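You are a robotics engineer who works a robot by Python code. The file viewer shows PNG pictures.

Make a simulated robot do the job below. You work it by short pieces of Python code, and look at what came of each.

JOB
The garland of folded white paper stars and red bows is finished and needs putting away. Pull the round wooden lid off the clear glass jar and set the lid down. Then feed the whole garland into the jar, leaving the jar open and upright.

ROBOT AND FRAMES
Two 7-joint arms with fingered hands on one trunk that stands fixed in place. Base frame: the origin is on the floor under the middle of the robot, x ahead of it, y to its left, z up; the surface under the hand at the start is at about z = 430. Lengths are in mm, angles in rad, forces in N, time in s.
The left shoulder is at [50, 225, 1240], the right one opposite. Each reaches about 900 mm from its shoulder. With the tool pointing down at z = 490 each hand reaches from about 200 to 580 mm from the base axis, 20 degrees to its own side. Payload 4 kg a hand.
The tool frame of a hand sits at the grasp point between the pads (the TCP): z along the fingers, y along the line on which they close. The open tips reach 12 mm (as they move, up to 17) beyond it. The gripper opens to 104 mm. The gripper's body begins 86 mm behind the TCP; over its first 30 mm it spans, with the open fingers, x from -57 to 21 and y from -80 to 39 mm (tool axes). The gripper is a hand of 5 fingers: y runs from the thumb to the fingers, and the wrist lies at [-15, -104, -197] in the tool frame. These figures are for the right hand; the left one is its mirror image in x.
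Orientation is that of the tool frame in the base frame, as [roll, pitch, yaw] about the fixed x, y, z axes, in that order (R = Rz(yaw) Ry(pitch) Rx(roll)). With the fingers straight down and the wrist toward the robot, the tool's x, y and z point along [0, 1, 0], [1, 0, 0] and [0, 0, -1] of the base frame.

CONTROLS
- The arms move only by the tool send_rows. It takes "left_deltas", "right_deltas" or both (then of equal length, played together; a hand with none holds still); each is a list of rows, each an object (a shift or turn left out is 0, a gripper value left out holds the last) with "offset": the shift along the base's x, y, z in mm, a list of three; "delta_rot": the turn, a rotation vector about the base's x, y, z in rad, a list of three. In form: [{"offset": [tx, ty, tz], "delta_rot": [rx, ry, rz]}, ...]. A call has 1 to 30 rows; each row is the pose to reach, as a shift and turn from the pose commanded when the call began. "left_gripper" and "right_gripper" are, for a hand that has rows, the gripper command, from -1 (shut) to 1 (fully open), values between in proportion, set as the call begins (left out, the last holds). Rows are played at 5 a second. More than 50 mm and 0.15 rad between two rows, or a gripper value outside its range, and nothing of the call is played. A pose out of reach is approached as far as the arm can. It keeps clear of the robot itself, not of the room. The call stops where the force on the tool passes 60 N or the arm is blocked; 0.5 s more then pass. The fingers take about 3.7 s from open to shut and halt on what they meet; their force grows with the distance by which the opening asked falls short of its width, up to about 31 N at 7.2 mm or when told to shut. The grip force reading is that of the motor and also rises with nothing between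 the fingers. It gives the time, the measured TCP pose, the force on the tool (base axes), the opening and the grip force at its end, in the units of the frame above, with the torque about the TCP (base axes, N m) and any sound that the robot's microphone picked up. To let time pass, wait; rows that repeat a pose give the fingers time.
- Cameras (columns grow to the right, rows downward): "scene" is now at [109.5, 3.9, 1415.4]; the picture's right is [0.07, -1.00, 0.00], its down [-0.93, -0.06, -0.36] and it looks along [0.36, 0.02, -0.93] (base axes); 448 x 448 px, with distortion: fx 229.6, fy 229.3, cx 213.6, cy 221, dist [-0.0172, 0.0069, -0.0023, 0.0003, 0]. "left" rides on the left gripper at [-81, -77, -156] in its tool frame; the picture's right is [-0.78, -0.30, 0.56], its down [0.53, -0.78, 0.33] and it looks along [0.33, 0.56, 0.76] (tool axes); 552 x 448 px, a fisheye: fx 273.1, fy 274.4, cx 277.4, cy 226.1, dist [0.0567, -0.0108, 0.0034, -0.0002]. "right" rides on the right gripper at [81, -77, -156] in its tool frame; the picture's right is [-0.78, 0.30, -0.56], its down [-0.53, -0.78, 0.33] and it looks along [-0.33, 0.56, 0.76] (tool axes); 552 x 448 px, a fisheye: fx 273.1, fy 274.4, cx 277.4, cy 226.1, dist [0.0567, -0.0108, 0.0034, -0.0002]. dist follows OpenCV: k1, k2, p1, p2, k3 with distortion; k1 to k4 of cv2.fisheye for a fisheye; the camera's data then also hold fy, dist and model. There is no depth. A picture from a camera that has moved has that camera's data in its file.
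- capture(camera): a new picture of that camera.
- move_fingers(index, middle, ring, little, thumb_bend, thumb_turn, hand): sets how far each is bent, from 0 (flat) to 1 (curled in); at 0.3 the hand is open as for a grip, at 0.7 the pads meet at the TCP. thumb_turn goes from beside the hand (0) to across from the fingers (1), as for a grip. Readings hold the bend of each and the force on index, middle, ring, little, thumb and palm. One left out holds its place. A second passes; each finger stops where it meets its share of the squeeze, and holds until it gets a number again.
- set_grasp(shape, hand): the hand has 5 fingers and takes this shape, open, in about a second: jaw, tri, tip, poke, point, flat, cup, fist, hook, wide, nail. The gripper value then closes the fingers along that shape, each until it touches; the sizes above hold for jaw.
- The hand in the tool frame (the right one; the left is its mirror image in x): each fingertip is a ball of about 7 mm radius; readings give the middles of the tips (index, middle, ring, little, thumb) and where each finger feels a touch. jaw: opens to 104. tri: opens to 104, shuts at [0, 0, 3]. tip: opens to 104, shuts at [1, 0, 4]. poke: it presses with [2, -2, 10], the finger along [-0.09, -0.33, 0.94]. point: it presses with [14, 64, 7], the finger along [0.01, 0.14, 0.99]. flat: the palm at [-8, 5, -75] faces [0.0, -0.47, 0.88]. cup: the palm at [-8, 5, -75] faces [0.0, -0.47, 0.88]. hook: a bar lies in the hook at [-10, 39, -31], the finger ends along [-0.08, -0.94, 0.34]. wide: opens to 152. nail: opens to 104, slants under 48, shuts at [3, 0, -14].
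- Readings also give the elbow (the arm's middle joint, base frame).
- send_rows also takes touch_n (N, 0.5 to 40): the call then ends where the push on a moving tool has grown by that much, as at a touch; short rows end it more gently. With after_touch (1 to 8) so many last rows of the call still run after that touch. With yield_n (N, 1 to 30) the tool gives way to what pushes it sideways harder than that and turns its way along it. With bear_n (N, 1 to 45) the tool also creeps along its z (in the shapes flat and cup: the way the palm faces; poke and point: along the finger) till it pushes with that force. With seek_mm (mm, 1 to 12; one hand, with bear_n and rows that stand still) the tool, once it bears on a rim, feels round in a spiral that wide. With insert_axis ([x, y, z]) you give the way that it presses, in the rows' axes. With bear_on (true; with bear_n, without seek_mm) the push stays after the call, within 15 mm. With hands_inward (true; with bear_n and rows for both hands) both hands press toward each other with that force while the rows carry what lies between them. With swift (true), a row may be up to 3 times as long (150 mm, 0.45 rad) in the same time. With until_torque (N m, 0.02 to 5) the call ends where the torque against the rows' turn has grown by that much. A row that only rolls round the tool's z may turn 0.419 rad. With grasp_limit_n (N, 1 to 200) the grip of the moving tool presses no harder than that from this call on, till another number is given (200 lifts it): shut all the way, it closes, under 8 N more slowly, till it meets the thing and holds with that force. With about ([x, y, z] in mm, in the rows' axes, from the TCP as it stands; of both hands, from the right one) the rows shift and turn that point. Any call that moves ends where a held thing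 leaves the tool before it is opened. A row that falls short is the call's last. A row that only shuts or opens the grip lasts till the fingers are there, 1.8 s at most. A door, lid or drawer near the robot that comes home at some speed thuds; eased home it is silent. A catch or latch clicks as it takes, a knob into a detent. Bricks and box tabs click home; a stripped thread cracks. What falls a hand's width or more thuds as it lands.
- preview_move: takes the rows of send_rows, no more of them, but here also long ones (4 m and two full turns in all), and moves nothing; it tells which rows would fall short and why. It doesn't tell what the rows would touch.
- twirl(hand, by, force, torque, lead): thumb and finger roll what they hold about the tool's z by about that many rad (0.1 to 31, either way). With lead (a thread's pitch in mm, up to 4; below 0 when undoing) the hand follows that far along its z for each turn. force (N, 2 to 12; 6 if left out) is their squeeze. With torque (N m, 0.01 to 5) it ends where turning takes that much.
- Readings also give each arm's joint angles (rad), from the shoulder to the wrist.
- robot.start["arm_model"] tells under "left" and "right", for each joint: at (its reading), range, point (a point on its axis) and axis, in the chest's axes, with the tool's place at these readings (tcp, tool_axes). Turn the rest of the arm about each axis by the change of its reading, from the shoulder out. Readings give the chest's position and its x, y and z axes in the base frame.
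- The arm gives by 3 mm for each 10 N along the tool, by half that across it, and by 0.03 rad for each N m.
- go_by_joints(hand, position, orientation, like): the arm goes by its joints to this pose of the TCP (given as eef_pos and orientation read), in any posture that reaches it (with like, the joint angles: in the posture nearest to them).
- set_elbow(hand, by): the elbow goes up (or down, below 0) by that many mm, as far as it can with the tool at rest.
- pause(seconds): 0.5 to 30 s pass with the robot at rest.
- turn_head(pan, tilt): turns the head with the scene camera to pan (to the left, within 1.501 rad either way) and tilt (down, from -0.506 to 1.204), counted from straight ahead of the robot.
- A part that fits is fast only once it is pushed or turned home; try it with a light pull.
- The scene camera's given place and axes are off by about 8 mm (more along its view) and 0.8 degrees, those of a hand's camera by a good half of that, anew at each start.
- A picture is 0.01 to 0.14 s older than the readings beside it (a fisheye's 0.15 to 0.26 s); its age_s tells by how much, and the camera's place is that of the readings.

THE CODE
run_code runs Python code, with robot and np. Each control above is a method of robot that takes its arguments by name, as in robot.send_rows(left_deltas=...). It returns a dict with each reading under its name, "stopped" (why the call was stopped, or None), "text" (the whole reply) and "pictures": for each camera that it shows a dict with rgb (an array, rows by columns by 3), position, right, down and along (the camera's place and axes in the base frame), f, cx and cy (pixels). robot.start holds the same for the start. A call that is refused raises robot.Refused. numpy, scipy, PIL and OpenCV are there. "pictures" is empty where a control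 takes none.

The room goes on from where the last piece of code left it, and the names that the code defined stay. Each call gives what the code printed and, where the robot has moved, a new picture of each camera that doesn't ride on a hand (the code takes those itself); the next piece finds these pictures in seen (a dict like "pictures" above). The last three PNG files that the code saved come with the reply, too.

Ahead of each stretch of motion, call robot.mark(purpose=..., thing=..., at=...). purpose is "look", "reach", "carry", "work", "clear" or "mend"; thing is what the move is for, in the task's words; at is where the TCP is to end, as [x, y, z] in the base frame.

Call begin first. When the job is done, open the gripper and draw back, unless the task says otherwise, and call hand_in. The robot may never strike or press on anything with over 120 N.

Request:
begin()

```text
The code runs in /workdir/runs/start0.
time: 0.0
left_eef_pos: [460.0, 254.9, 803.5]
left_orientation: [-3.141, 0.001, 1.611]
left_wrist_force: [0.5, -0.4, -1.2]
left_torque: [-0.01, -0.02, -0.01]
left_opening: 103.5
left_gripper_force: 0.0
left_shape: jaw
left_bend: [0.3, 0.3, 0.3, 0.3, 0.3, 0.97]
left_finger forces: [0.0, 0.0, 0.2, 0.1, 0.0, 0.0]
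left_fingertips: [[-6.6, 57.8, 3.1], [10.9, 59.8, 4.0], [27.5, 59.7, -0.9], [43.0, 56.9, -19.0], [-0.6, -59.0, 1.5]]
left_joint angles: [-0.072, 0.335, -0.101, 2.042, 0.164, -1.292, 0.284]
left_elbow: [46.6, 337.4, 906.3]
right_eef_pos: [577.9, -166.3, 732.9]
right_orientation: [3.141, -0.001, 1.61]
right_wrist_force: [-0.3, 0.1, -0.7]
right_torque: [0.02, 0.0, 0.0]
right_opening: 103.6
right_gripper_force: 0.1
right_shape: jaw
right_bend: [0.3, 0.3, 0.3, 0.3, 0.3, 0.97]
right_finger forces: [0.0, 0.1, 0.0, 0.1, 0.1, 0.0]
right_fingertips: [[5.8, 57.9, 2.9], [-11.2, 58.7, 3.9], [-28.2, 59.0, 0.1], [-43.0, 55.9, -18.7], [0.0, -59.6, 2.1]]
right_joint angles: [0.384, 0.4, -0.649, 1.492, 0.188, -1.031, 0.609]
right_elbow: [188.5, -349.0, 942.7]
chest position: [0.6, 0.7, 1240.1]
chest axes: [[1.0, 0.0, 0.0], [0.0, 1.0, 0.0], [0.0, 0.0, 1.0]]
head pan, tilt: [0.065, 1.201]
at 0 s; pictures: scene
```

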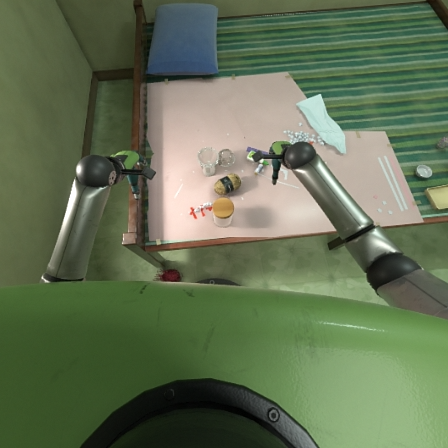

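```python
from PIL import Image
import cv2
print(robot.start.keys())
print(robot.start['arm_model'])
def save(im,name,box=None,scale=1):
    if isinstance(im,dict): im=im['rgb']
    I=Image.fromarray(np.asarray(im).astype(np.uint8))
    if box: I=I.crop(box)
    if scale!=1: I=I.resize((int(I.width*scale),int(I.height*scale)),Image.BICUBIC)
    I.save(name)
s0=robot.start['pictures']['scene']
print({k:v for k,v in s0.items() if k!='rgb'})
save(s0,'s.png',(165,125,305,245),7)
def cap(c):
    r=robot.capture(camera=c)
    return r['pictures'][c]
l0=cap('left'); r0=cap('right')
print({k:v for k,v in l0.items() if k!='rgb'})
save(l0,'l.png',None,2); save(r0,'r.png',None,2)
```

```text
dict_keys(['stopped', 'text', 'time', 'left_eef_pos', 'left_orientation', 'left_wrist_force', 'left_torque', 'left_opening', 'left_gripper_force', 'left_shape', 'left_bend', 'left_finger forces', 'left_fingertips', 'left_joint angles', 'left_elbow', 'right_eef_pos', 'right_orientation', 'right_wrist_force', 'right_torque', 'right_opening', 'right_gripper_force', 'right_shape', 'right_bend', 'right_finger forces', 'right_fingertips', 'right_joint angles', 'right_elbow', 'chest position', 'chest axes', 'head pan, tilt', 'pictures', 'arm_model'])
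{'left': {'at': [-0.07156, 0.3351, -0.10105, 2.04169, 0.16493, -1.29085, 0.28519], 'range': [[-1.15192, 2.96706], [-0.40143, 2.56563], [-2.56563, 2.56563], [0.03491, 2.51327], [-2.86234, 2.86234], [-2.00713, 2.00713], [-3.00197, 3.00197]], 'point': [[50.0, 155.0, 0.0], [50.0, 225.0, 0.0], [42.9, 259.5, -98.9], [46.1, 338.2, -331.8], [150.3, 318.5, -314.2], [355.2, 266.0, -239.2], [388.3, 267.3, -283.1]], 'axis': [[0.0, -1.0, 0.0], [0.9974, 0.0, -0.0716], [0.0676, -0.3288, 0.942], [-0.124, -0.9396, -0.3191], [-0.9129, 0.234, -0.3343], [-0.1861, -0.9678, -0.1692], [-0.6013, -0.024, 0.7987]], 'slides': [False, False, False, False, False, False, False], 'tcp': [460.1, 255.1, -436.4], 'tool_axes': [[-0.04, 0.9992, 0.0], [0.9992, 0.04, -0.0001], [-0.0001, 0.0, -1.0]]}, 'right': {'at': [0.38362, 0.39951, -0.64961, 1.49208, 0.1878, -1.03114, 0.60929], 'range': [[-1.15192, 2.96706], [-0.40143, 2.56563], [-2.56563, 2.56563], [0.03491, 2.51327], [-2.86234, 2.86234], [-2.00713, 2.00713], [-3.00197, 3.00197]], 'point': [[50.0, -155.0, 0.0], [50.0, -225.0, 0.0], [86.2, -265.8, -89.7], [187.2, -350.0, -297.4], [282.7, -303.2, -313.2], [473.6, -185.3, -310.4], [506.7, -184.0, -354.4]], 'axis': [[0.0, -1.0, 0.0], [-0.9273, 0.0, -0.3743], [0.3448, -0.3889, -0.8543], [0.4451, -0.7336, 0.5136], [0.851, 0.525, 0.0125], [0.4893, -0.8012, 0.3444], [0.601, 0.0237, -0.7989]], 'slides': [False, False, False, False, False, False, False], 'tcp': [577.3, -166.3, -507.7], 'tool_axes': [[-0.0396, 0.9992, -0.0002], [0.9992, 0.0396, -0.0004], [-0.0004, -0.0002, -1.0]]}}
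{'position': array([ 109.5,    3.9, 1415.4]), 'right': array([ 0.0653, -0.9979,  0.    ]), 'down': array([-0.9301, -0.0608, -0.3624]), 'along': array([ 0.3616,  0.0237, -0.932 ]), 'f': 229.6, 'cx': 213.6, 'cy': 221.0, 'fy': 229.3, 'dist': array([-0.0172,  0.0069, -0.0023,  0.0003,  0.    ]), 'model': 'radial', 'age_s': 0.043}
{'position': array([384.2, 170.7, 958.7]), 'right': array([-0.2641, -0.7881, -0.5561]), 'down': array([-0.7979,  0.5024, -0.333 ]), 'along': array([ 0.5418,  0.3557, -0.7615]), 'f': 273.1, 'cx': 277.4, 'cy': 226.1, 'fy': 274.4, 'dist': array([ 0.0567, -0.0108,  0.0034, -0.0002]), 'model': 'fisheye', 'age_s': 0.163}
at 0 s; pictures: s.png, l.png, r.png
```

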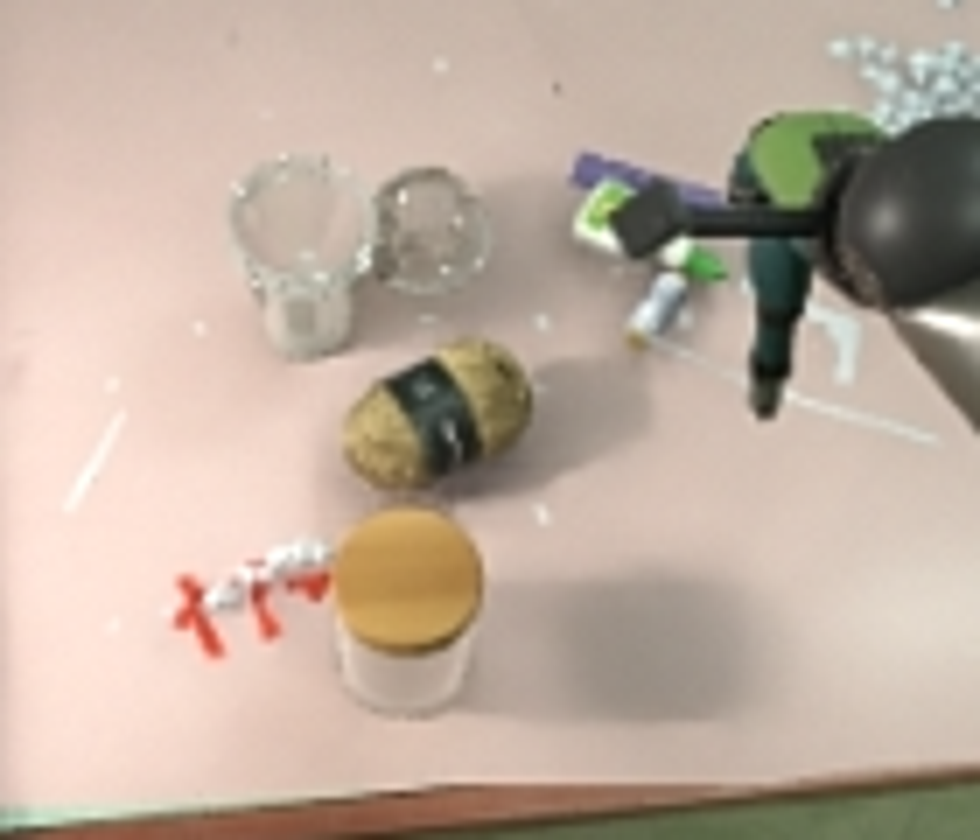

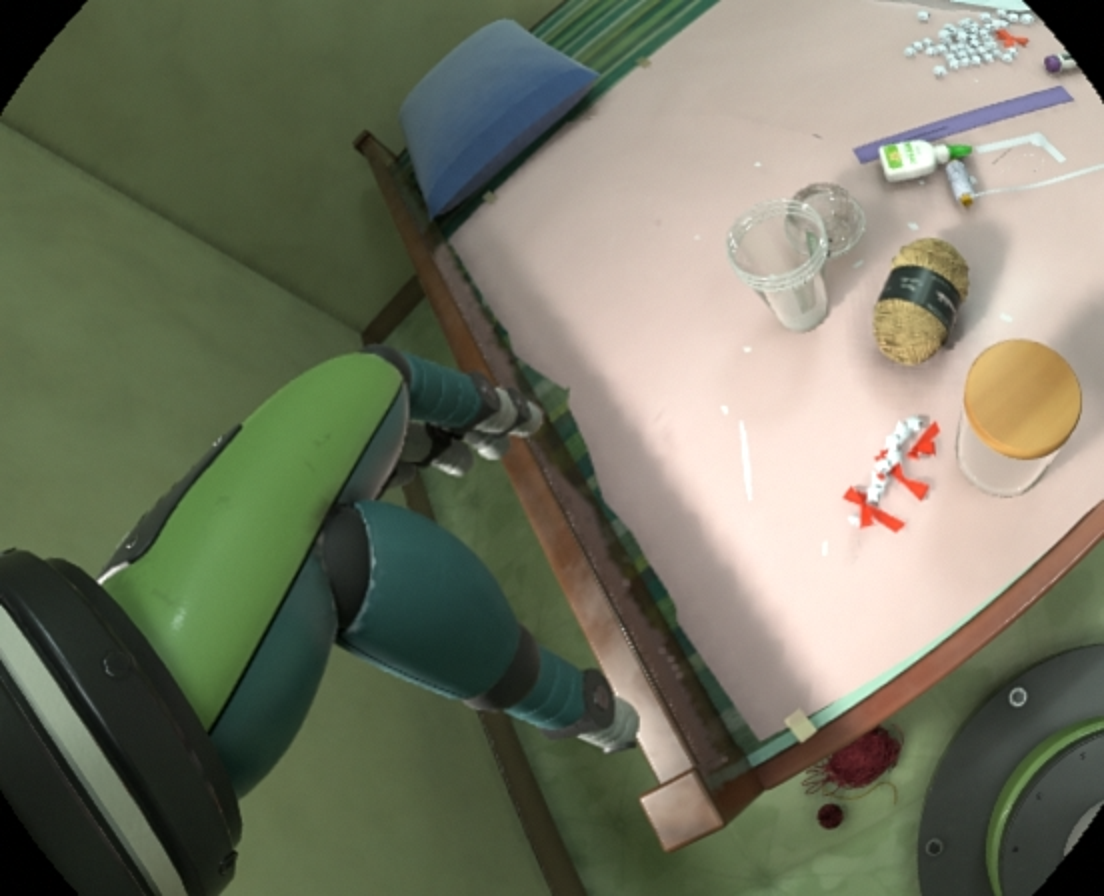

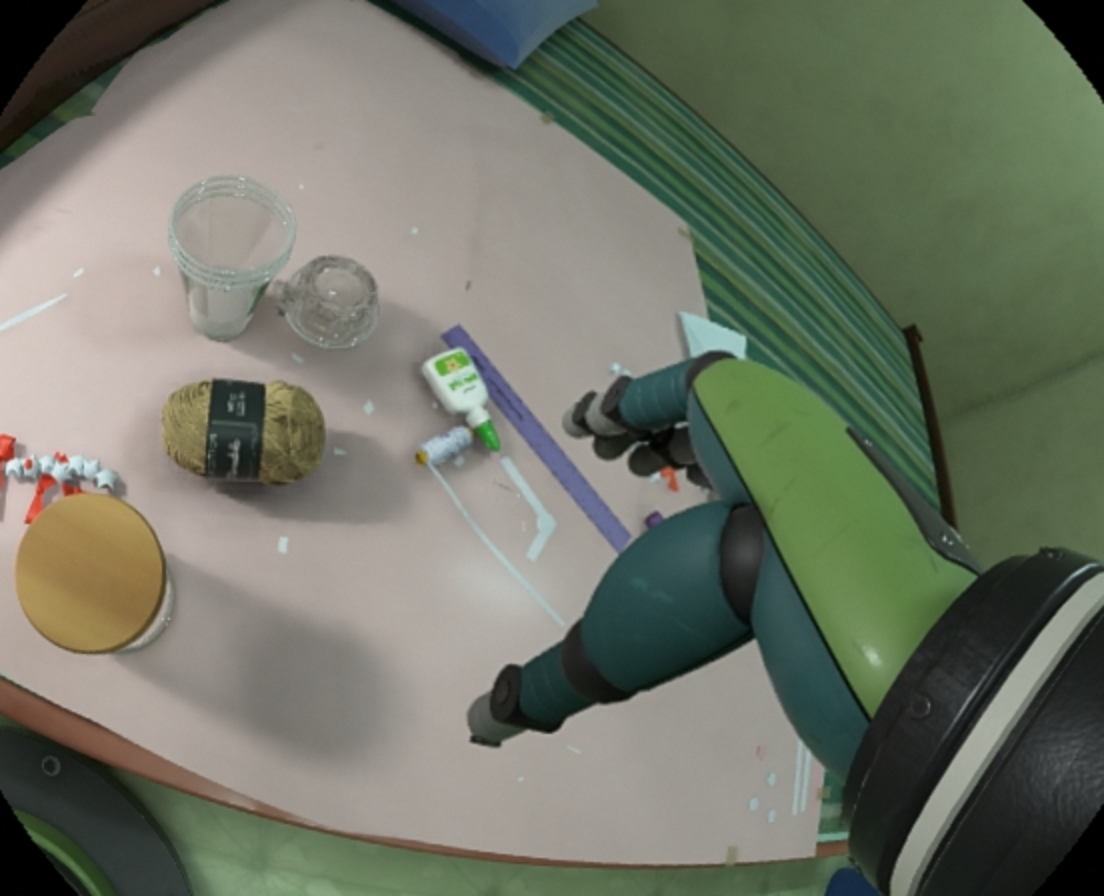

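```python
from scipy.spatial.transform import Rotation as Rot
from scipy.optimize import least_squares
def K(c): return np.array([[c['f'],0,c['cx']],[0,c['fy'],c['cy']],[0,0,1.]])
def Rc(c): return np.array([c['right'],c['down'],c['along']])
def proj(c,P):
    P=np.atleast_2d(np.array(P,float)); Q=(P-c['position'])@Rc(c).T
    if c['model']=='fisheye':
        r=np.hypot(Q[:,0],Q[:,1]); th=np.arctan2(r,Q[:,2]); k=c['dist']
        td=th*(1+k[0]*th**2+k[1]*th**4+k[2]*th**6+k[3]*th**8)
        return np.c_[c['f']*td*Q[:,0]/r+c['cx'],c['fy']*td*Q[:,1]/r+c['cy']]
    return cv2.projectPoints(Q,np.zeros(3),np.zeros(3),K(c),np.array(c['dist'],float))[0][:,0]
def ray(c,u,v):
    p=np.array([[[u,v]]],float)
    if c['model']=='fisheye': q=cv2.fisheye.undistortPoints(p,K(c),np.array(c['dist'],float))[0,0]
    else: q=cv2.undistortPoints(p,K(c),np.array(c['dist'],float))[0,0]
    d=Rc(c).T@np.array([q[0],q[1],1]); return d/np.linalg.norm(d)
def onz(c,u,v,z):
    d=ray(c,u,v); return c['position']+d*(z-c['position'][2])/d[2]
def tri(obs):
    A=np.zeros((3,3));b=np.zeros(3)
    for c,u,v in obs:
        d=ray(c,u,v);M=np.eye(3)-np.outer(d,d);A+=M;b+=M@c['position']
    P=np.linalg.solve(A,b)
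    return P,[np.round(proj(c,P)[0]-[u,v],1) for c,u,v in obs]
def avg(cam,n=6):
    L=[cap(cam) for i in range(n)]
    c=dict(L[-1]); c['rgb']=np.mean([x['rgb'].astype(float) for x in L],0); return c
np.set_printoptions(precision=3,suppress=True)
s0=avg('scene');l0=avg('left');r0=avg('right')
save(s0,'s.png',(180,185,245,235),14)
save(l0,'l.png',(410,160,550,275),8)
save(r0,'r.png',(0,205,120,335),8)
```

```text
at 0 s; pictures: s.png, l.png, r.png
```

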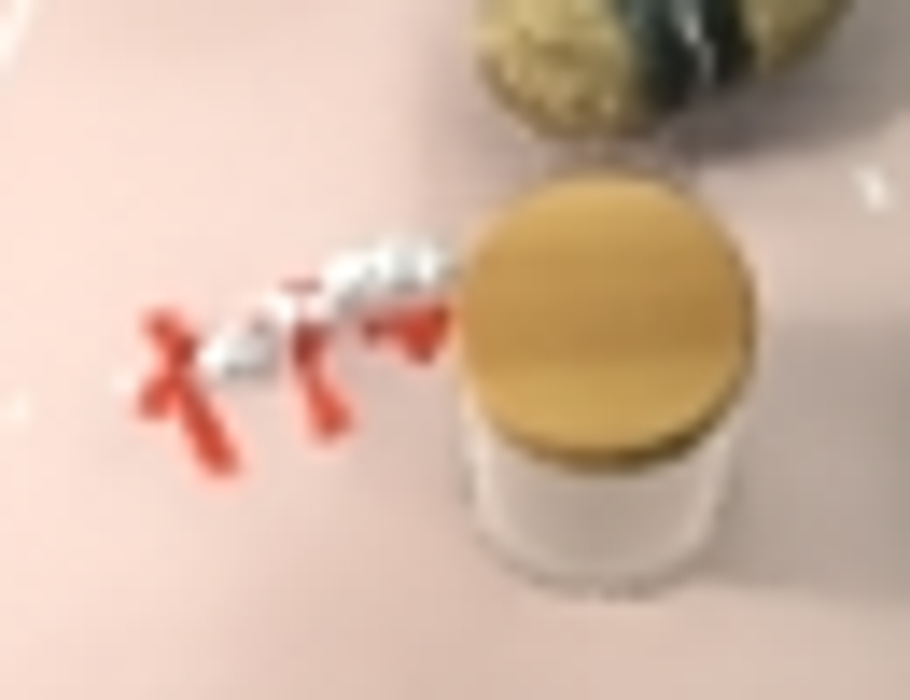

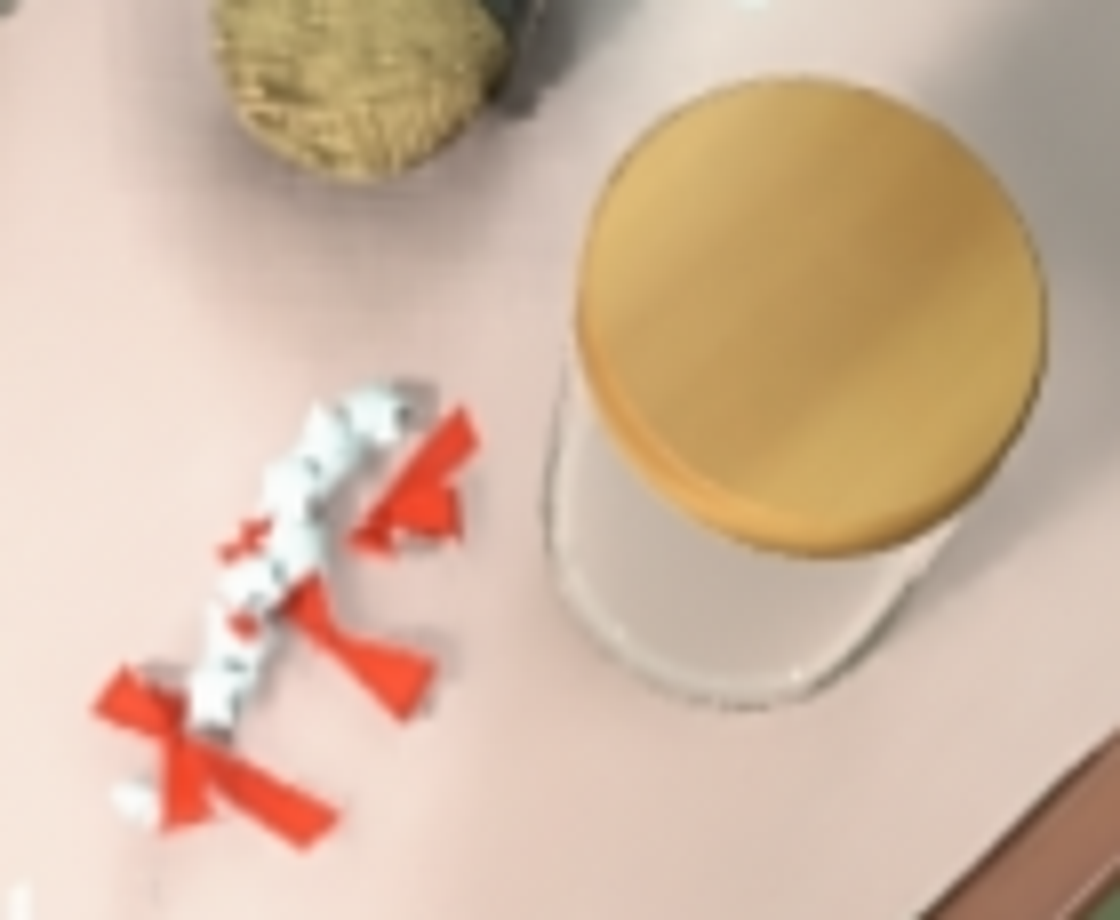

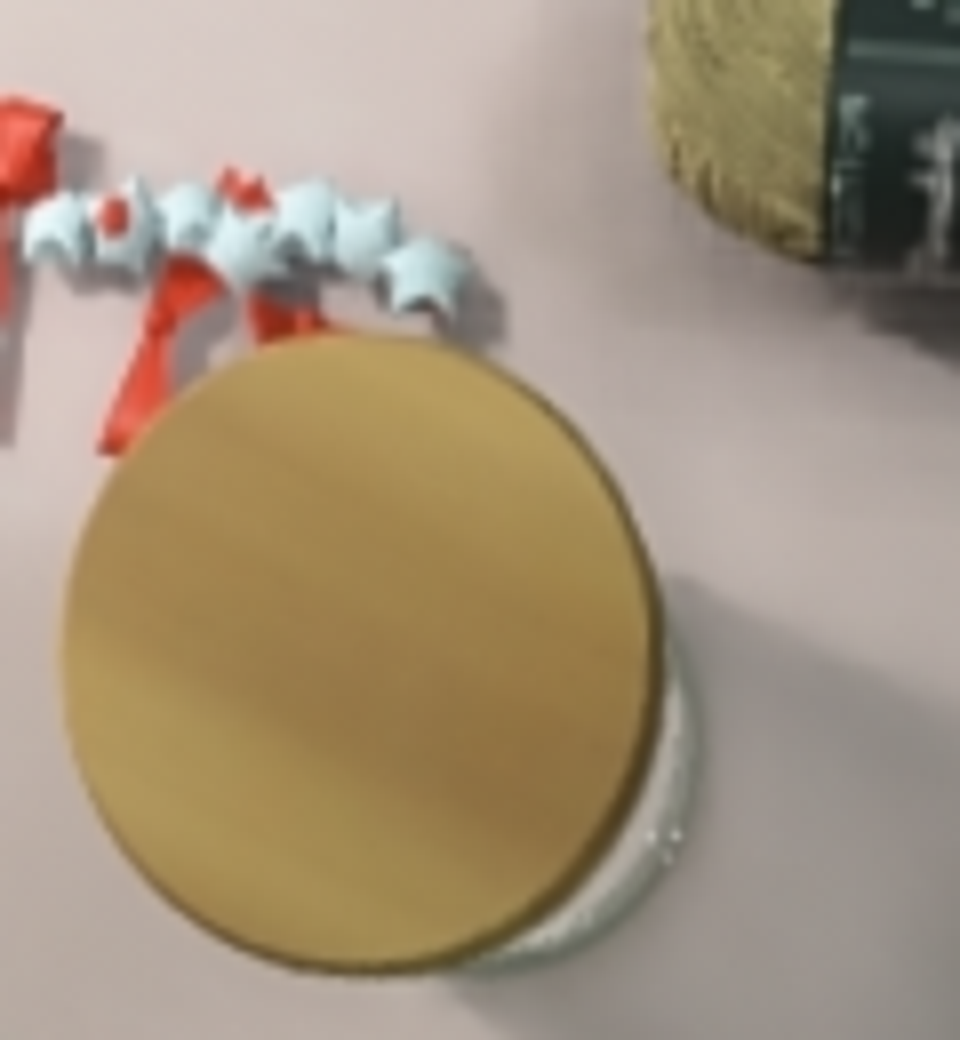

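```python
def uv(X,Y,x0=0,y0=0,s=1): return (x0+X/s-0.5,y0+Y/s-0.5)
Ls=lambda X,Y:(l0,*uv(X,Y,410,160,8)); Rs=lambda X,Y:(r0,*uv(X,Y,0,205,8)); Ss=lambda X,Y:(s0,*uv(X,Y,180,185,14))
L2=lambda X,Y:(l0,*uv(X,Y,0,0,2)); R2=lambda X,Y:(r0,*uv(X,Y,0,0,2)); S7=lambda X,Y:(s0,*uv(X,Y,165,125,7))
for n,o in dict(sc1=[L2(1007,317),R2(283,544),S7(543,514)],sc2=[L2(913,227),R2(369,407),S7(543,322)],sc3=[L2(747,350),R2(157,271),S7(199,327)],sc4=[L2(725,410),R2(78,273),S7(112,384)],sc5=[L2(758,164),R2(414,231),S7(440,66)],dot=[L2(817,135),R2(468,285),S7(557,88)],star0=[Ls(378,412),Rs(425,275)],star6=[Ls(215,700),Rs(55,232)],lid=[Ls(815,300),Rs(355,648),Ss(603,310)]).items():
    print(n,tri(o),tri(o[:2])[0])
top=[Ls(600,220),Ls(680,112),Ls(800,76),Ls(920,105),Ls(1010,195),Ls(1045,310),Ls(850,522),Ls(720,495),Ls(630,410),
 Rs(62,650),Rs(110,470),Rs(230,358),Rs(360,335),Rs(520,385),Rs(620,510),Rs(648,640),Rs(600,820),Rs(480,935),Rs(350,962),Rs(200,915),Rs(100,800),
 Ss(603,173),Ss(460,310),Ss(748,310),Ss(603,450),Ss(500,215),Ss(705,210)]
def fitc(obs,p0,z=None):
    def f(p):
        zz=p[2] if z is None else z
        return [np.hypot(*(onz(c,u,v,zz)[:2]-p[:2]))-p[3] for c,u,v in obs]
    r=least_squares(f,p0); return r.x,r.fun
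print(fitc(top,[480,0,560,45]))
print(fitc(top[:21],[480,0,560,45]))
bot=[Ls(548,520),Ls(570,610),Ls(640,680),Ls(740,710),Ls(820,690),Rs(700,760),Rs(660,880),Rs(570,950),Ss(600,592),Ss(520,562),Ss(680,565)]
print(fitc(bot,[480,0,430,45],430))
```

```text
sc1 (array([597.642, -89.572, 457.709]), [array([ 0. , -3.1]), array([2.5, 0.5]), array([-1.5,  1.3])]) [595.436 -86.473 454.105]
sc2 (array([747.318, -86.609, 451.645]), [array([-0.1, -2.3]), array([ 3.8, -1.1]), array([-1.6,  1.9])]) [740.932 -82.089 452.6  ]
sc3 (array([730.031, 149.708, 449.481]), [array([ 0.1, -2.4]), array([ 1.6, -2.1]), array([-0.7,  1.8])]) [728.692 152.389 443.026]
sc4 (array([680.5  , 203.797, 449.909]), [array([ 0. , -2.4]), array([ 1. , -2.3]), array([-0.4,  1.7])]) [679.598 206.689 442.277]
sc5 (array([972.085,  -6.863, 445.351]), [array([-0.4, -0.4]), array([ 4.4, -1.8]), array([-1.1,  2.2])]) [954.491  -3.406 454.016]
dot (array([955.193, -95.097, 447.023]), [array([-0.6, -0.2]), array([ 4.8, -1.8]), array([-1.2,  2.2])]) [933.432 -88.352 459.805]
star0 (array([558.069,  54.29 , 451.682]), [array([-0.5, -0.5]), array([-0.2,  0.8])]) [558.069  54.29  451.682]
star6 (array([520.712, 121.766, 446.372]), [array([-0.3, -0.3]), array([-0.1,  0.6])]) [520.712 121.766 446.372]
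lid (array([497.685,  -4.142, 564.523]), [array([-0.4, -4.7]), array([ 0.1, -0.4]), array([-0.8,  1.5])]) [495.531  -3.002 556.579]
(array([498.051,  -3.485, 564.431,  42.66 ]), array([-3.37 , -5.531, -4.952, -2.224, -0.048,  2.423,  5.435,  4.85 ,
        2.085, -0.95 , -0.723, -0.625, -1.701, -1.368, -1.564, -1.676,
       -1.475, -0.921, -1.097, -0.866, -1.036,  8.653, -4.271,  3.79 ,
       -4.907,  2.855,  9.214]))
(array([496.27 ,  -2.849, 560.512,  42.491]), array([-2.186, -2.072, -0.657,  1.532,  2.202,  2.843,  2.402,  1.936,
        0.142, -1.028,  0.257,  1.238,  0.636,  1.095,  0.478, -0.269,
       -1.156, -1.483, -2.117, -1.985, -1.806]))
(array([498.237,  -3.762, 326.242,  39.313]), array([ -0.19 ,   1.095,   2.28 ,   5.057,   6.958,  -0.412,  -0.152,
         0.18 ,  -5.973, -10.012,   1.168]))
at 0 s; pictures: none, as the robot has not moved
```

```python
def cen(c,u,v,sign=1,r=4):
    g=c['rgb'].mean(2) if sign<0 else c['rgb'][:,:,1:].mean(2)
    iu,iv=int(round(u)),int(round(v)); w=g[iv-r:iv+r+1,iu-r:iu+r+1]; w=sign*(w-np.median(w)); w=np.clip(w-0.35*w.max(),0,None)
    yy,xx=np.mgrid[-r:r+1,-r:r+1]; return (c,iu+(w*xx).sum()/w.sum(),iv+(w*yy).sum()/w.sum())
marks=[[L2(1007,317),R2(283,544),S7(543,514)],[L2(913,227),R2(369,407),S7(543,322)],[L2(747,350),R2(157,271),S7(199,327)],[L2(725,410),R2(78,273),S7(112,384)],[L2(758,164),R2(414,231),S7(440,66)],[L2(697,238),R2(301,187),S7(267,115)],[L2(858,264),R2(297,358),S7(430,320)]]
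marks=[[cen(*o,r=(4 if o[0] is not s0 else 2)) for o in m] for m in marks]+[[cen(*o,sign=-1,r=3) for o in [L2(817,135),R2(468,285),S7(557,88)]]]
marks+=[[L2(742,421),R2(66,295),S7(124,412)]]
def adj(c,p):
    d=dict(c); R=Rot.from_rotvec(p[3:6]).as_matrix(); d['position']=c['position']+p[:3]
    for k in('right','down','along'): d[k]=R@c[k]
    return d
cams=[l0,r0,s0]
idx=lambda c:[i for i,x in enumerate(cams) if x is c][0]
def F(p,zs):
    C=[adj(c,p[6*i:6*i+6]) for i,c in enumerate(cams)]; zt=p[18]; cx,cy,zl,rl,rb=p[19:24]; res=[]
    for i in range(3):
        s=1 if i==2 else .55
        res+=list(p[6*i:6*i+3]/(6*s))+list(p[6*i+3:6*i+6]/(0.011*s))
    res.append((zt-430)/zs)
    for j,m in enumerate(marks):
        P=[*p[24+2*j:26+2*j],zt]
        for c,u,v in m: res+=list((proj(C[idx(c)],P)[0]-[u,v])/0.3)
    for c,u,v in top: res.append((np.hypot(*(onz(C[idx(c)],u,v,zl)[:2]-[cx,cy]))-rl)/(1.5 if c is s0 else .7))
    for c,u,v in bot: res.append((np.hypot(*(onz(C[idx(c)],u,v,zt+3)[:2]-[cx,cy]))-rb)/(3 if c is s0 else 1.5))
    return np.array(res)
p0=np.r_[np.zeros(18),435,497,-3,560,43,42,np.ravel([tri(m)[0][:2] for m in marks])]
for zs in(30,4):
    r=least_squares(F,p0,args=(zs,),x_scale='jac'); print(r.cost,r.x[:18].reshape(3,6),r.x[18:24], np.sqrt(np.diag(np.linalg.inv(r.jac.T@r.jac)))[18:24])
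BA=r.x
C=[adj(c,BA[6*i:6*i+6]) for i,c in enumerate(cams)]
for X,Y in[(378,412),(325,445),(290,490),(295,545),(250,590),(235,640),(215,700),(190,750),(110,690),(320,835),(185,820),(135,803),(420,690),(465,420),(360,540),(455,535)]:
    print((X,Y),onz(C[0],*Ls(X,Y)[1:],BA[18]+7))
for X,Y in [(360,180),(230,90),(490,90)]: print('yarn',onz(C[0],*Ls(X,Y)[1:],BA[18]+30))
for X,Y in [(645,800),(700,770),(725,825),(670,850),(365,135)]: print('post',onz(C[0],*L2(X,Y)[1:],600))
save(s0,'s.png',(100,60,330,290),4)
```

```text
27.072299762660293 [[ 3.288  1.698 -3.05   0.004  0.003  0.002]
 [-1.854 -0.921  3.96  -0.006 -0.004 -0.001]
 [-4.741 -2.567 -3.042  0.008  0.007  0.004]] [430.834 497.39   -2.159 551.749  43.642  44.467] [6.06  2.801 2.553 4.66  0.455 0.691]
27.078842475182384 [[ 3.28   1.779 -3.132  0.004  0.003  0.002]
 [-1.778 -0.997  3.815 -0.007 -0.004 -0.001]
 [-4.964 -2.587 -2.833  0.008  0.007  0.004]] [430.255 497.459  -2.19  551.327  43.676  44.497] [3.36  2.738 2.539 2.854 0.344 0.639]
(378, 412) [562.101  55.933 437.255]
(325, 445) [562.09   71.135 437.255]
(290, 490) [557.16   84.18  437.255]
(295, 545) [545.054  90.262 437.255]
(250, 590) [541.355 104.971 437.255]
(235, 640) [532.864 114.096 437.255]
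(215, 700) [522.951 125.237 437.255]
(190, 750) [515.689 136.033 437.255]
(110, 690) [537.708 145.368 437.255]
(320, 835) [483.545 119.629 437.255]
(185, 820) [502.018 144.873 437.255]
(135, 803) [511.277 153.087 437.255]
(420, 690) [500.469  83.205 437.255]
(465, 420) [549.107  39.506 437.255]
(360, 540) [537.916  76.569 437.255]
(455, 535) [527.034  56.939 437.255]
yarn [604.675  31.978 460.255]
yarn [642.858  44.019 460.255]
yarn [606.023  -7.754 460.255]
post [359.702 358.063 600.   ]
post [368.196 313.462 600.   ]
post [328.693 309.527 600.   ]
post [321.898 351.734 600.   ]
post [1703.717  553.672  600.   ]
at 0 s; pictures: s.png
```

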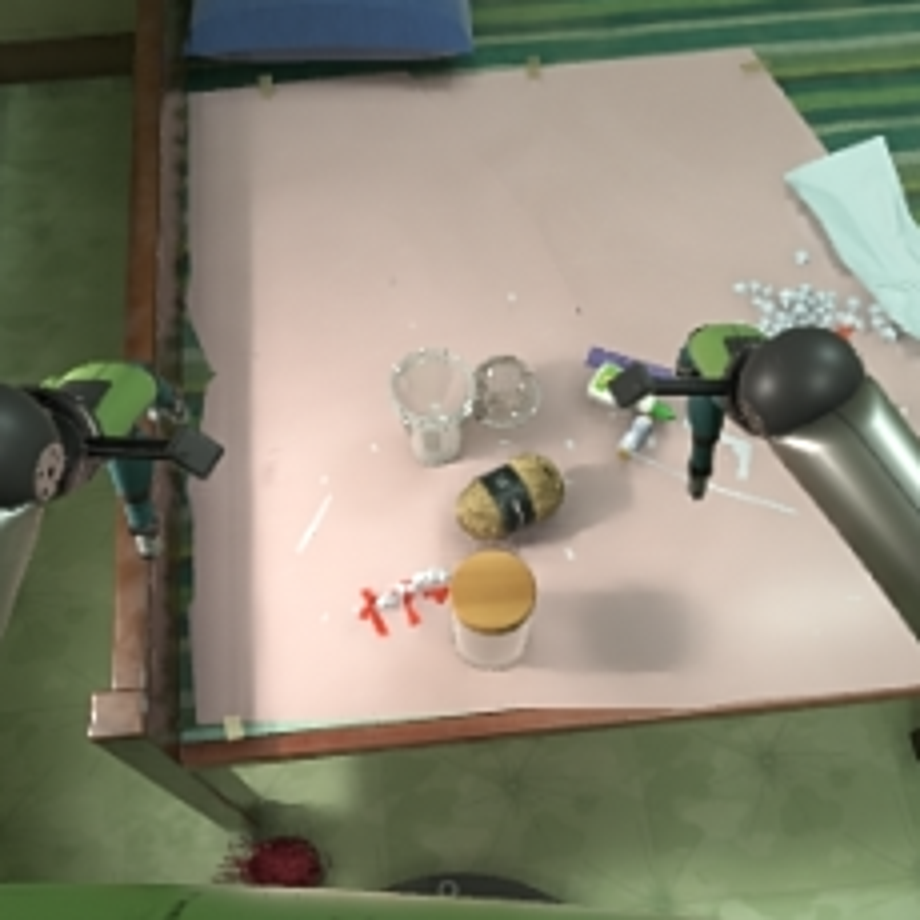

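```python
st=dict(robot.start)
def pose(h,s=None):
    s=s or st
    return np.array(s[h+'_eef_pos'],float),Rot.from_euler('xyz',s[h+'_orientation'])
def prev(h,P,R):
    p,r=pose(h)
    return robot.preview_move(**{h+'_deltas':[dict(offset=list(map(float,np.array(P)-p)),delta_rot=list(map(float,(R*r.inv()).as_rotvec())))]})
Rd=Rot.from_matrix(np.array([[0,1,0],[1,0,0],[0,0,-1.]]).T)
def ori(yaw=0,fwd=0,side=0): # deg; fwd: fingers lean toward tool y
    return Rot.from_euler('z',yaw,degrees=True)*Rot.from_euler('x',side,degrees=True)*Rot.from_euler('y',-fwd,degrees=True)*Rd
for h,P,R in[('left',[523,125,440],ori()),('left',[523,125,440],ori(-15,3)),('left',[560,60,440],ori(-15,5)),('left',[450,150,440],ori()),('left',[497,-2,548],ori(-25)),('right',[497,-2,548],ori(25)),('right',[497,-2,500],ori(0,0,45))]:
    print(h,P,prev(h,P,R))
AM=robot.start['arm_model']
def fk(h,q,pts=False):
    m=AM[h]; R=np.eye(3); t=np.zeros(3); J=[]
    for i in range(7):
        a=np.array(m['axis'][i]);a=a/np.linalg.norm(a);p=np.array(m['point'][i]); J.append(R@p+t+[0,0,1240])
        Ri=Rot.from_rotvec(a*(q[i]-m['at'][i])).as_matrix(); t=t+R@(p-Ri@p); R=R@Ri
    P=R@np.array(m['tcp'])+t+[0,0,1240]; Rt=Rot.from_matrix(R@np.array(m['tool_axes']).T)
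    return (P,Rt,np.array(J)) if pts else (P,Rt)
for e in(0.035,0.1,0.2,0.3,0.4,0.5):
    q=list(AM['left']['at']);q[3]=e; J=fk('left',q,True)[2]; print(e,np.linalg.norm(J[5]-J[1]))
```

```text
left [523, 125, 440] {'stopped': None, 'text': 'left hand would fall short: row 1 (row 1: the arm is stretched; short by 35.0 mm and 0.0 rad; no clear posture reaches the last pose from here)\nleft fingertips at the last pose, as now bent (base frame): [[581.0, 119.0, 437.0], [582.0, 136.0, 436.0], [583.0, 153.0, 440.0], [580.0, 168.0, 459.0], [464.0, 125.0, 438.0]]', 'left hand would fall short': 'row 1 (row 1: the arm is stretched; short by 35.0 mm and 0.0 rad; no clear posture reaches the last pose from here)', 'left fingertips at the last pose, as now bent (base frame)': [[581.0, 119.0, 437.0], [582.0, 136.0, 436.0], [583.0, 153.0, 440.0], [580.0, 168.0, 459.0], [464.0, 125.0, 438.0]], 'pictures': {}}
left [523, 125, 440] {'stopped': None, 'text': 'left hand would fall short: row 1 (row 1: the arm is stretched; short by 35.0 mm and 0.035 rad; no clear posture reaches the last pose from here)\nleft fingertips at the last pose, as now bent (base frame): [[578.0, 104.0, 440.0], [583.0, 121.0, 439.0], [588.0, 137.0, 443.0], [588.0, 152.0, 462.0], [466.0, 140.0, 435.0]]', 'left hand would fall short': 'row 1 (row 1: the arm is stretched; short by 35.0 mm and 0.035 rad; no clear posture reaches the last pose from here)', 'left fingertips at the last pose, as now bent (base frame)': [[578.0, 104.0, 440.0], [583.0, 121.0, 439.0], [588.0, 137.0, 443.0], [588.0, 152.0, 462.0], [466.0, 140.0, 435.0]], 'pictures': {}}
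left [560, 60, 440] {'stopped': None, 'text': 'left hand would fall short: row 1 (row 1: the arm is stretched; short by 66.0 mm and 0.052 rad; no clear posture reaches the last pose from here)\nleft fingertips at the last pose, as now bent (base frame): [[615.0, 39.0, 442.0], [620.0, 56.0, 441.0], [625.0, 72.0, 445.0], [624.0, 87.0, 464.0], [504.0, 75.0, 433.0]]', 'left hand would fall short': 'row 1 (row 1: the arm is stretched; short by 66.0 mm and 0.052 rad; no clear posture reaches the last pose from here)', 'left fingertips at the last pose, as now bent (base frame)': [[615.0, 39.0, 442.0], [620.0, 56.0, 441.0], [625.0, 72.0, 445.0], [624.0, 87.0, 464.0], [504.0, 75.0, 433.0]], 'pictures': {}}
left [450, 150, 440] {'stopped': None, 'text': 'every row is in reach\nleft fingertips at the last pose, as now bent (base frame): [[508.0, 144.0, 437.0], [509.0, 161.0, 436.0], [510.0, 178.0, 440.0], [507.0, 193.0, 459.0], [391.0, 150.0, 438.0]]', 'every row is in reach': '', 'left fingertips at the last pose, as now bent (base frame)': [[508.0, 144.0, 437.0], [509.0, 161.0, 436.0], [510.0, 178.0, 440.0], [507.0, 193.0, 459.0], [391.0, 150.0, 438.0]], 'pictures': {}}
left [497, -2, 548] {'stopped': None, 'text': 'every row is in reach\nleft fingertips at the last pose, as now bent (base frame): [[547.0, -32.0, 545.0], [555.0, -17.0, 544.0], [563.0, -2.0, 548.0], [567.0, 13.0, 567.0], [444.0, 23.0, 546.0]]', 'every row is in reach': '', 'left fingertips at the last pose, as now bent (base frame)': [[547.0, -32.0, 545.0], [555.0, -17.0, 544.0], [563.0, -2.0, 548.0], [567.0, 13.0, 567.0], [444.0, 23.0, 546.0]], 'pictures': {}}
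right [497, -2, 548] {'stopped': None, 'text': 'every row is in reach\nright fingertips at the last pose, as now bent (base frame): [[546.0, 28.0, 544.0], [555.0, 13.0, 543.0], [562.0, -2.0, 547.0], [566.0, -17.0, 566.0], [443.0, -27.0, 545.0]]', 'every row is in reach': '', 'right fingertips at the last pose, as now bent (base frame)': [[546.0, 28.0, 544.0], [555.0, 13.0, 543.0], [562.0, -2.0, 547.0], [566.0, -17.0, 566.0], [443.0, -27.0, 545.0]], 'pictures': {}}
right [497, -2, 500] {'stopped': None, 'text': 'right hand would fall short: row 1 (row 1: the arm is stretched; short by 28.0 mm and 0.07 rad; no clear posture reaches the last pose from here)\nright fingertips at the last pose, as now bent (base frame): [[554.0, 4.0, 501.0], [555.0, -7.0, 489.0], [555.0, -22.0, 480.0], [553.0, -46.0, 482.0], [437.0, -1.0, 498.0]]', 'right hand would fall short': 'row 1 (row 1: the arm is stretched; short by 28.0 mm and 0.07 rad; no clear posture reaches the last pose from here)', 'right fingertips at the last pose, as now bent (base frame)': [[554.0, 4.0, 501.0], [555.0, -7.0, 489.0], [555.0, -22.0, 480.0], [553.0, -46.0, 482.0], [437.0, -1.0, 498.0]], 'pictures': {}}
0.035 680.6707382514816
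0.1 681.225436168835
0.2 680.6751491193878
0.3 678.4249934298285
0.4 674.4806079650422
0.5 668.8518777857037
at 0 s; pictures: scene
```

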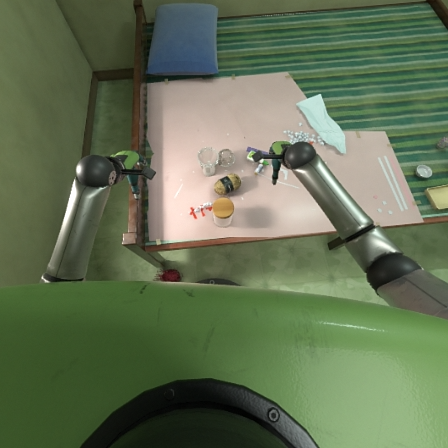

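```python
rt=dict(r0); p,R=pose('right'); rt['position']=R.inv().apply(r0['position']-p)
for k in('right','down','along'): rt[k]=R.inv().apply(r0[k])
print(rt['position'],proj(rt,st['right_fingertips'])*2+1)
def onx(c,u,v,x):
    d=ray(c,u,v); return c['position']+d*(x-c['position'][0])/d[0]
for n,X,Y,x in[('ttip',487,718,0),('tIP',520,695,0),('tMCP',595,660,0),('tmid',665,595,0),('tmidtop',635,530,0),('tmidbot',700,650,0),('tbase',760,560,0),('itip',577,420,6),('iDIP',592,415,6),('iPIP',625,405,5),('iMCP',715,385,4),('web',730,500,0),('palm',700,460,0),('back',860,425,-5),('base',940,650,-10)]:
    print(n,onx(rt,*uv(X,Y,0,0,2),x))
for X,Y in [(200,725),(400,720),(550,710),(750,700),(900,688),(400,750),(200,765)]: print('edge',onz(C[2],*uv(X,Y,100,60,4),430))
print(tri([(C[0],*uv(683,810,0,0,2)),(C[2],*uv(117,713,100,60,4))]))
print('cup',tri([(C[0],*uv(777,240,0,0,2)),(C[1],*uv(232,225,0,0,2)),(C[2],*uv(430,385,100,60,4))]))
print('yarn',tri([(C[0],*uv(921,301,0,0,2)),(C[1],*uv(243,431,0,0,2)),(C[2],*uv(511,496,100,60,4))]))
save(r0,'r.png',(220,150,552,400),3)
```

```text
[  83.024  -76.62  -153.662] [[587.199 425.924]
 [617.071 448.112]
 [652.244 466.27 ]
 [707.218 476.828]
 [499.267 724.872]]
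ttip [  0.    -58.006  11.619]
tIP [  0.    -49.389  -4.087]
tMCP [  0.    -38.873 -36.504]
tmid [  0.    -22.951 -57.757]
tmidtop [  0.      1.2   -38.364]
tmidbot [  0.    -38.621 -73.108]
tbase [  0.    -19.522 -85.995]
itip [ 6.    66.459 13.686]
iDIP [ 6.    63.092  1.686]
iPIP [  5.     57.781 -19.728]
iMCP [  4.     41.739 -66.018]
web [  0.     -0.065 -74.371]
palm [  0.     18.174 -60.604]
back [  -5.      11.986 -108.119]
base [ -10.     -40.972 -121.334]
edge [364.953 313.896 430.   ]
edge [385.915  91.998 430.   ]
edge [408.636 -73.937 430.   ]
edge [ 434.915 -296.755  430.   ]
edge [ 459.929 -465.759  430.   ]
edge [351.722  88.891 430.   ]
edge [319.812 306.303 430.   ]
(array([340.011, 359.182, 547.463]), [array([-0.9,  0.2]), array([0.4, 0.1])])
cup (array([738.989,  80.168, 555.915]), [array([-0.9, -0.1]), array([-0.3, -0.5]), array([0.4, 0.3])])
yarn (array([650.531, -15.485, 472.066]), [array([ 0.1, -0.9]), array([ 0.6, -0.6]), array([-0.3,  0.5])])
at 0 s; pictures: r.png
```

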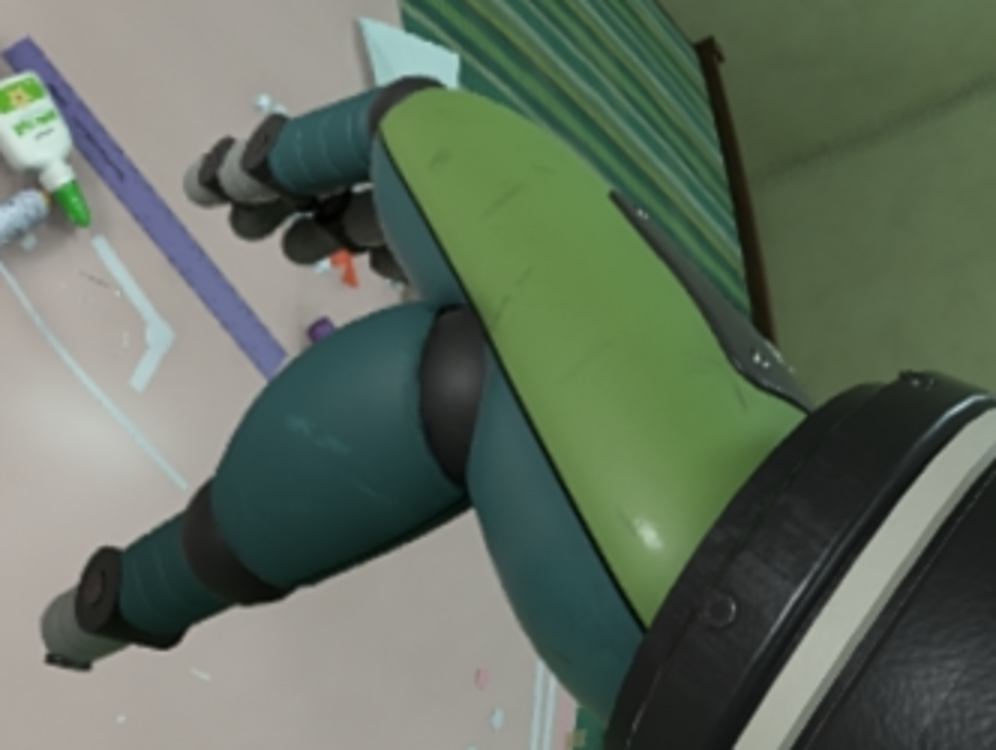

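```python
def crop2(c,boxes,s,name):
    I=Image.fromarray(c['rgb'].astype(np.uint8)); return [I.crop(b).resize(((b[2]-b[0])*s,(b[3]-b[1])*s),Image.BICUBIC) for b in boxes]
ims=crop2(r0,[(275,190,335,250),(225,325,285,385)],8,'')+crop2(l0,[(215,185,275,245),(270,325,330,385)],8,'')
W=Image.new('RGB',(960,960))
for i,m in enumerate(ims): W.paste(m,(480*(i%2),480*(i//2)))
from PIL import ImageDraw
D=ImageDraw.Draw(W)
for j,(h,c,bx) in enumerate([('right',r0,[(275,190),(225,325)]),('left',l0,[(215,185),(270,325)])]):
    p,R=pose(h); T=R.apply(st[h+'_fingertips'])+p; U=proj(c,T)
    for k in(0,1,2,4):
        b=bx[k==4]; x,y=(U[k]+.5-b)*8+[480*(k==4),480*j]; r=7/np.linalg.norm(T[k]-c['position'])*275*8
        D.ellipse([x-r,y-r,x+r,y+r],outline='red'); print(h,k,round(x),round(y),round(r))
W.save('t.png')
```

```text
right 0 149 184 70
right 1 268 272 68
right 2 409 345 66
right 4 677 299 87
left 0 402 675 69
left 1 275 757 67
left 2 132 827 66
left 4 785 729 87
at 0 s; pictures: t.png
```

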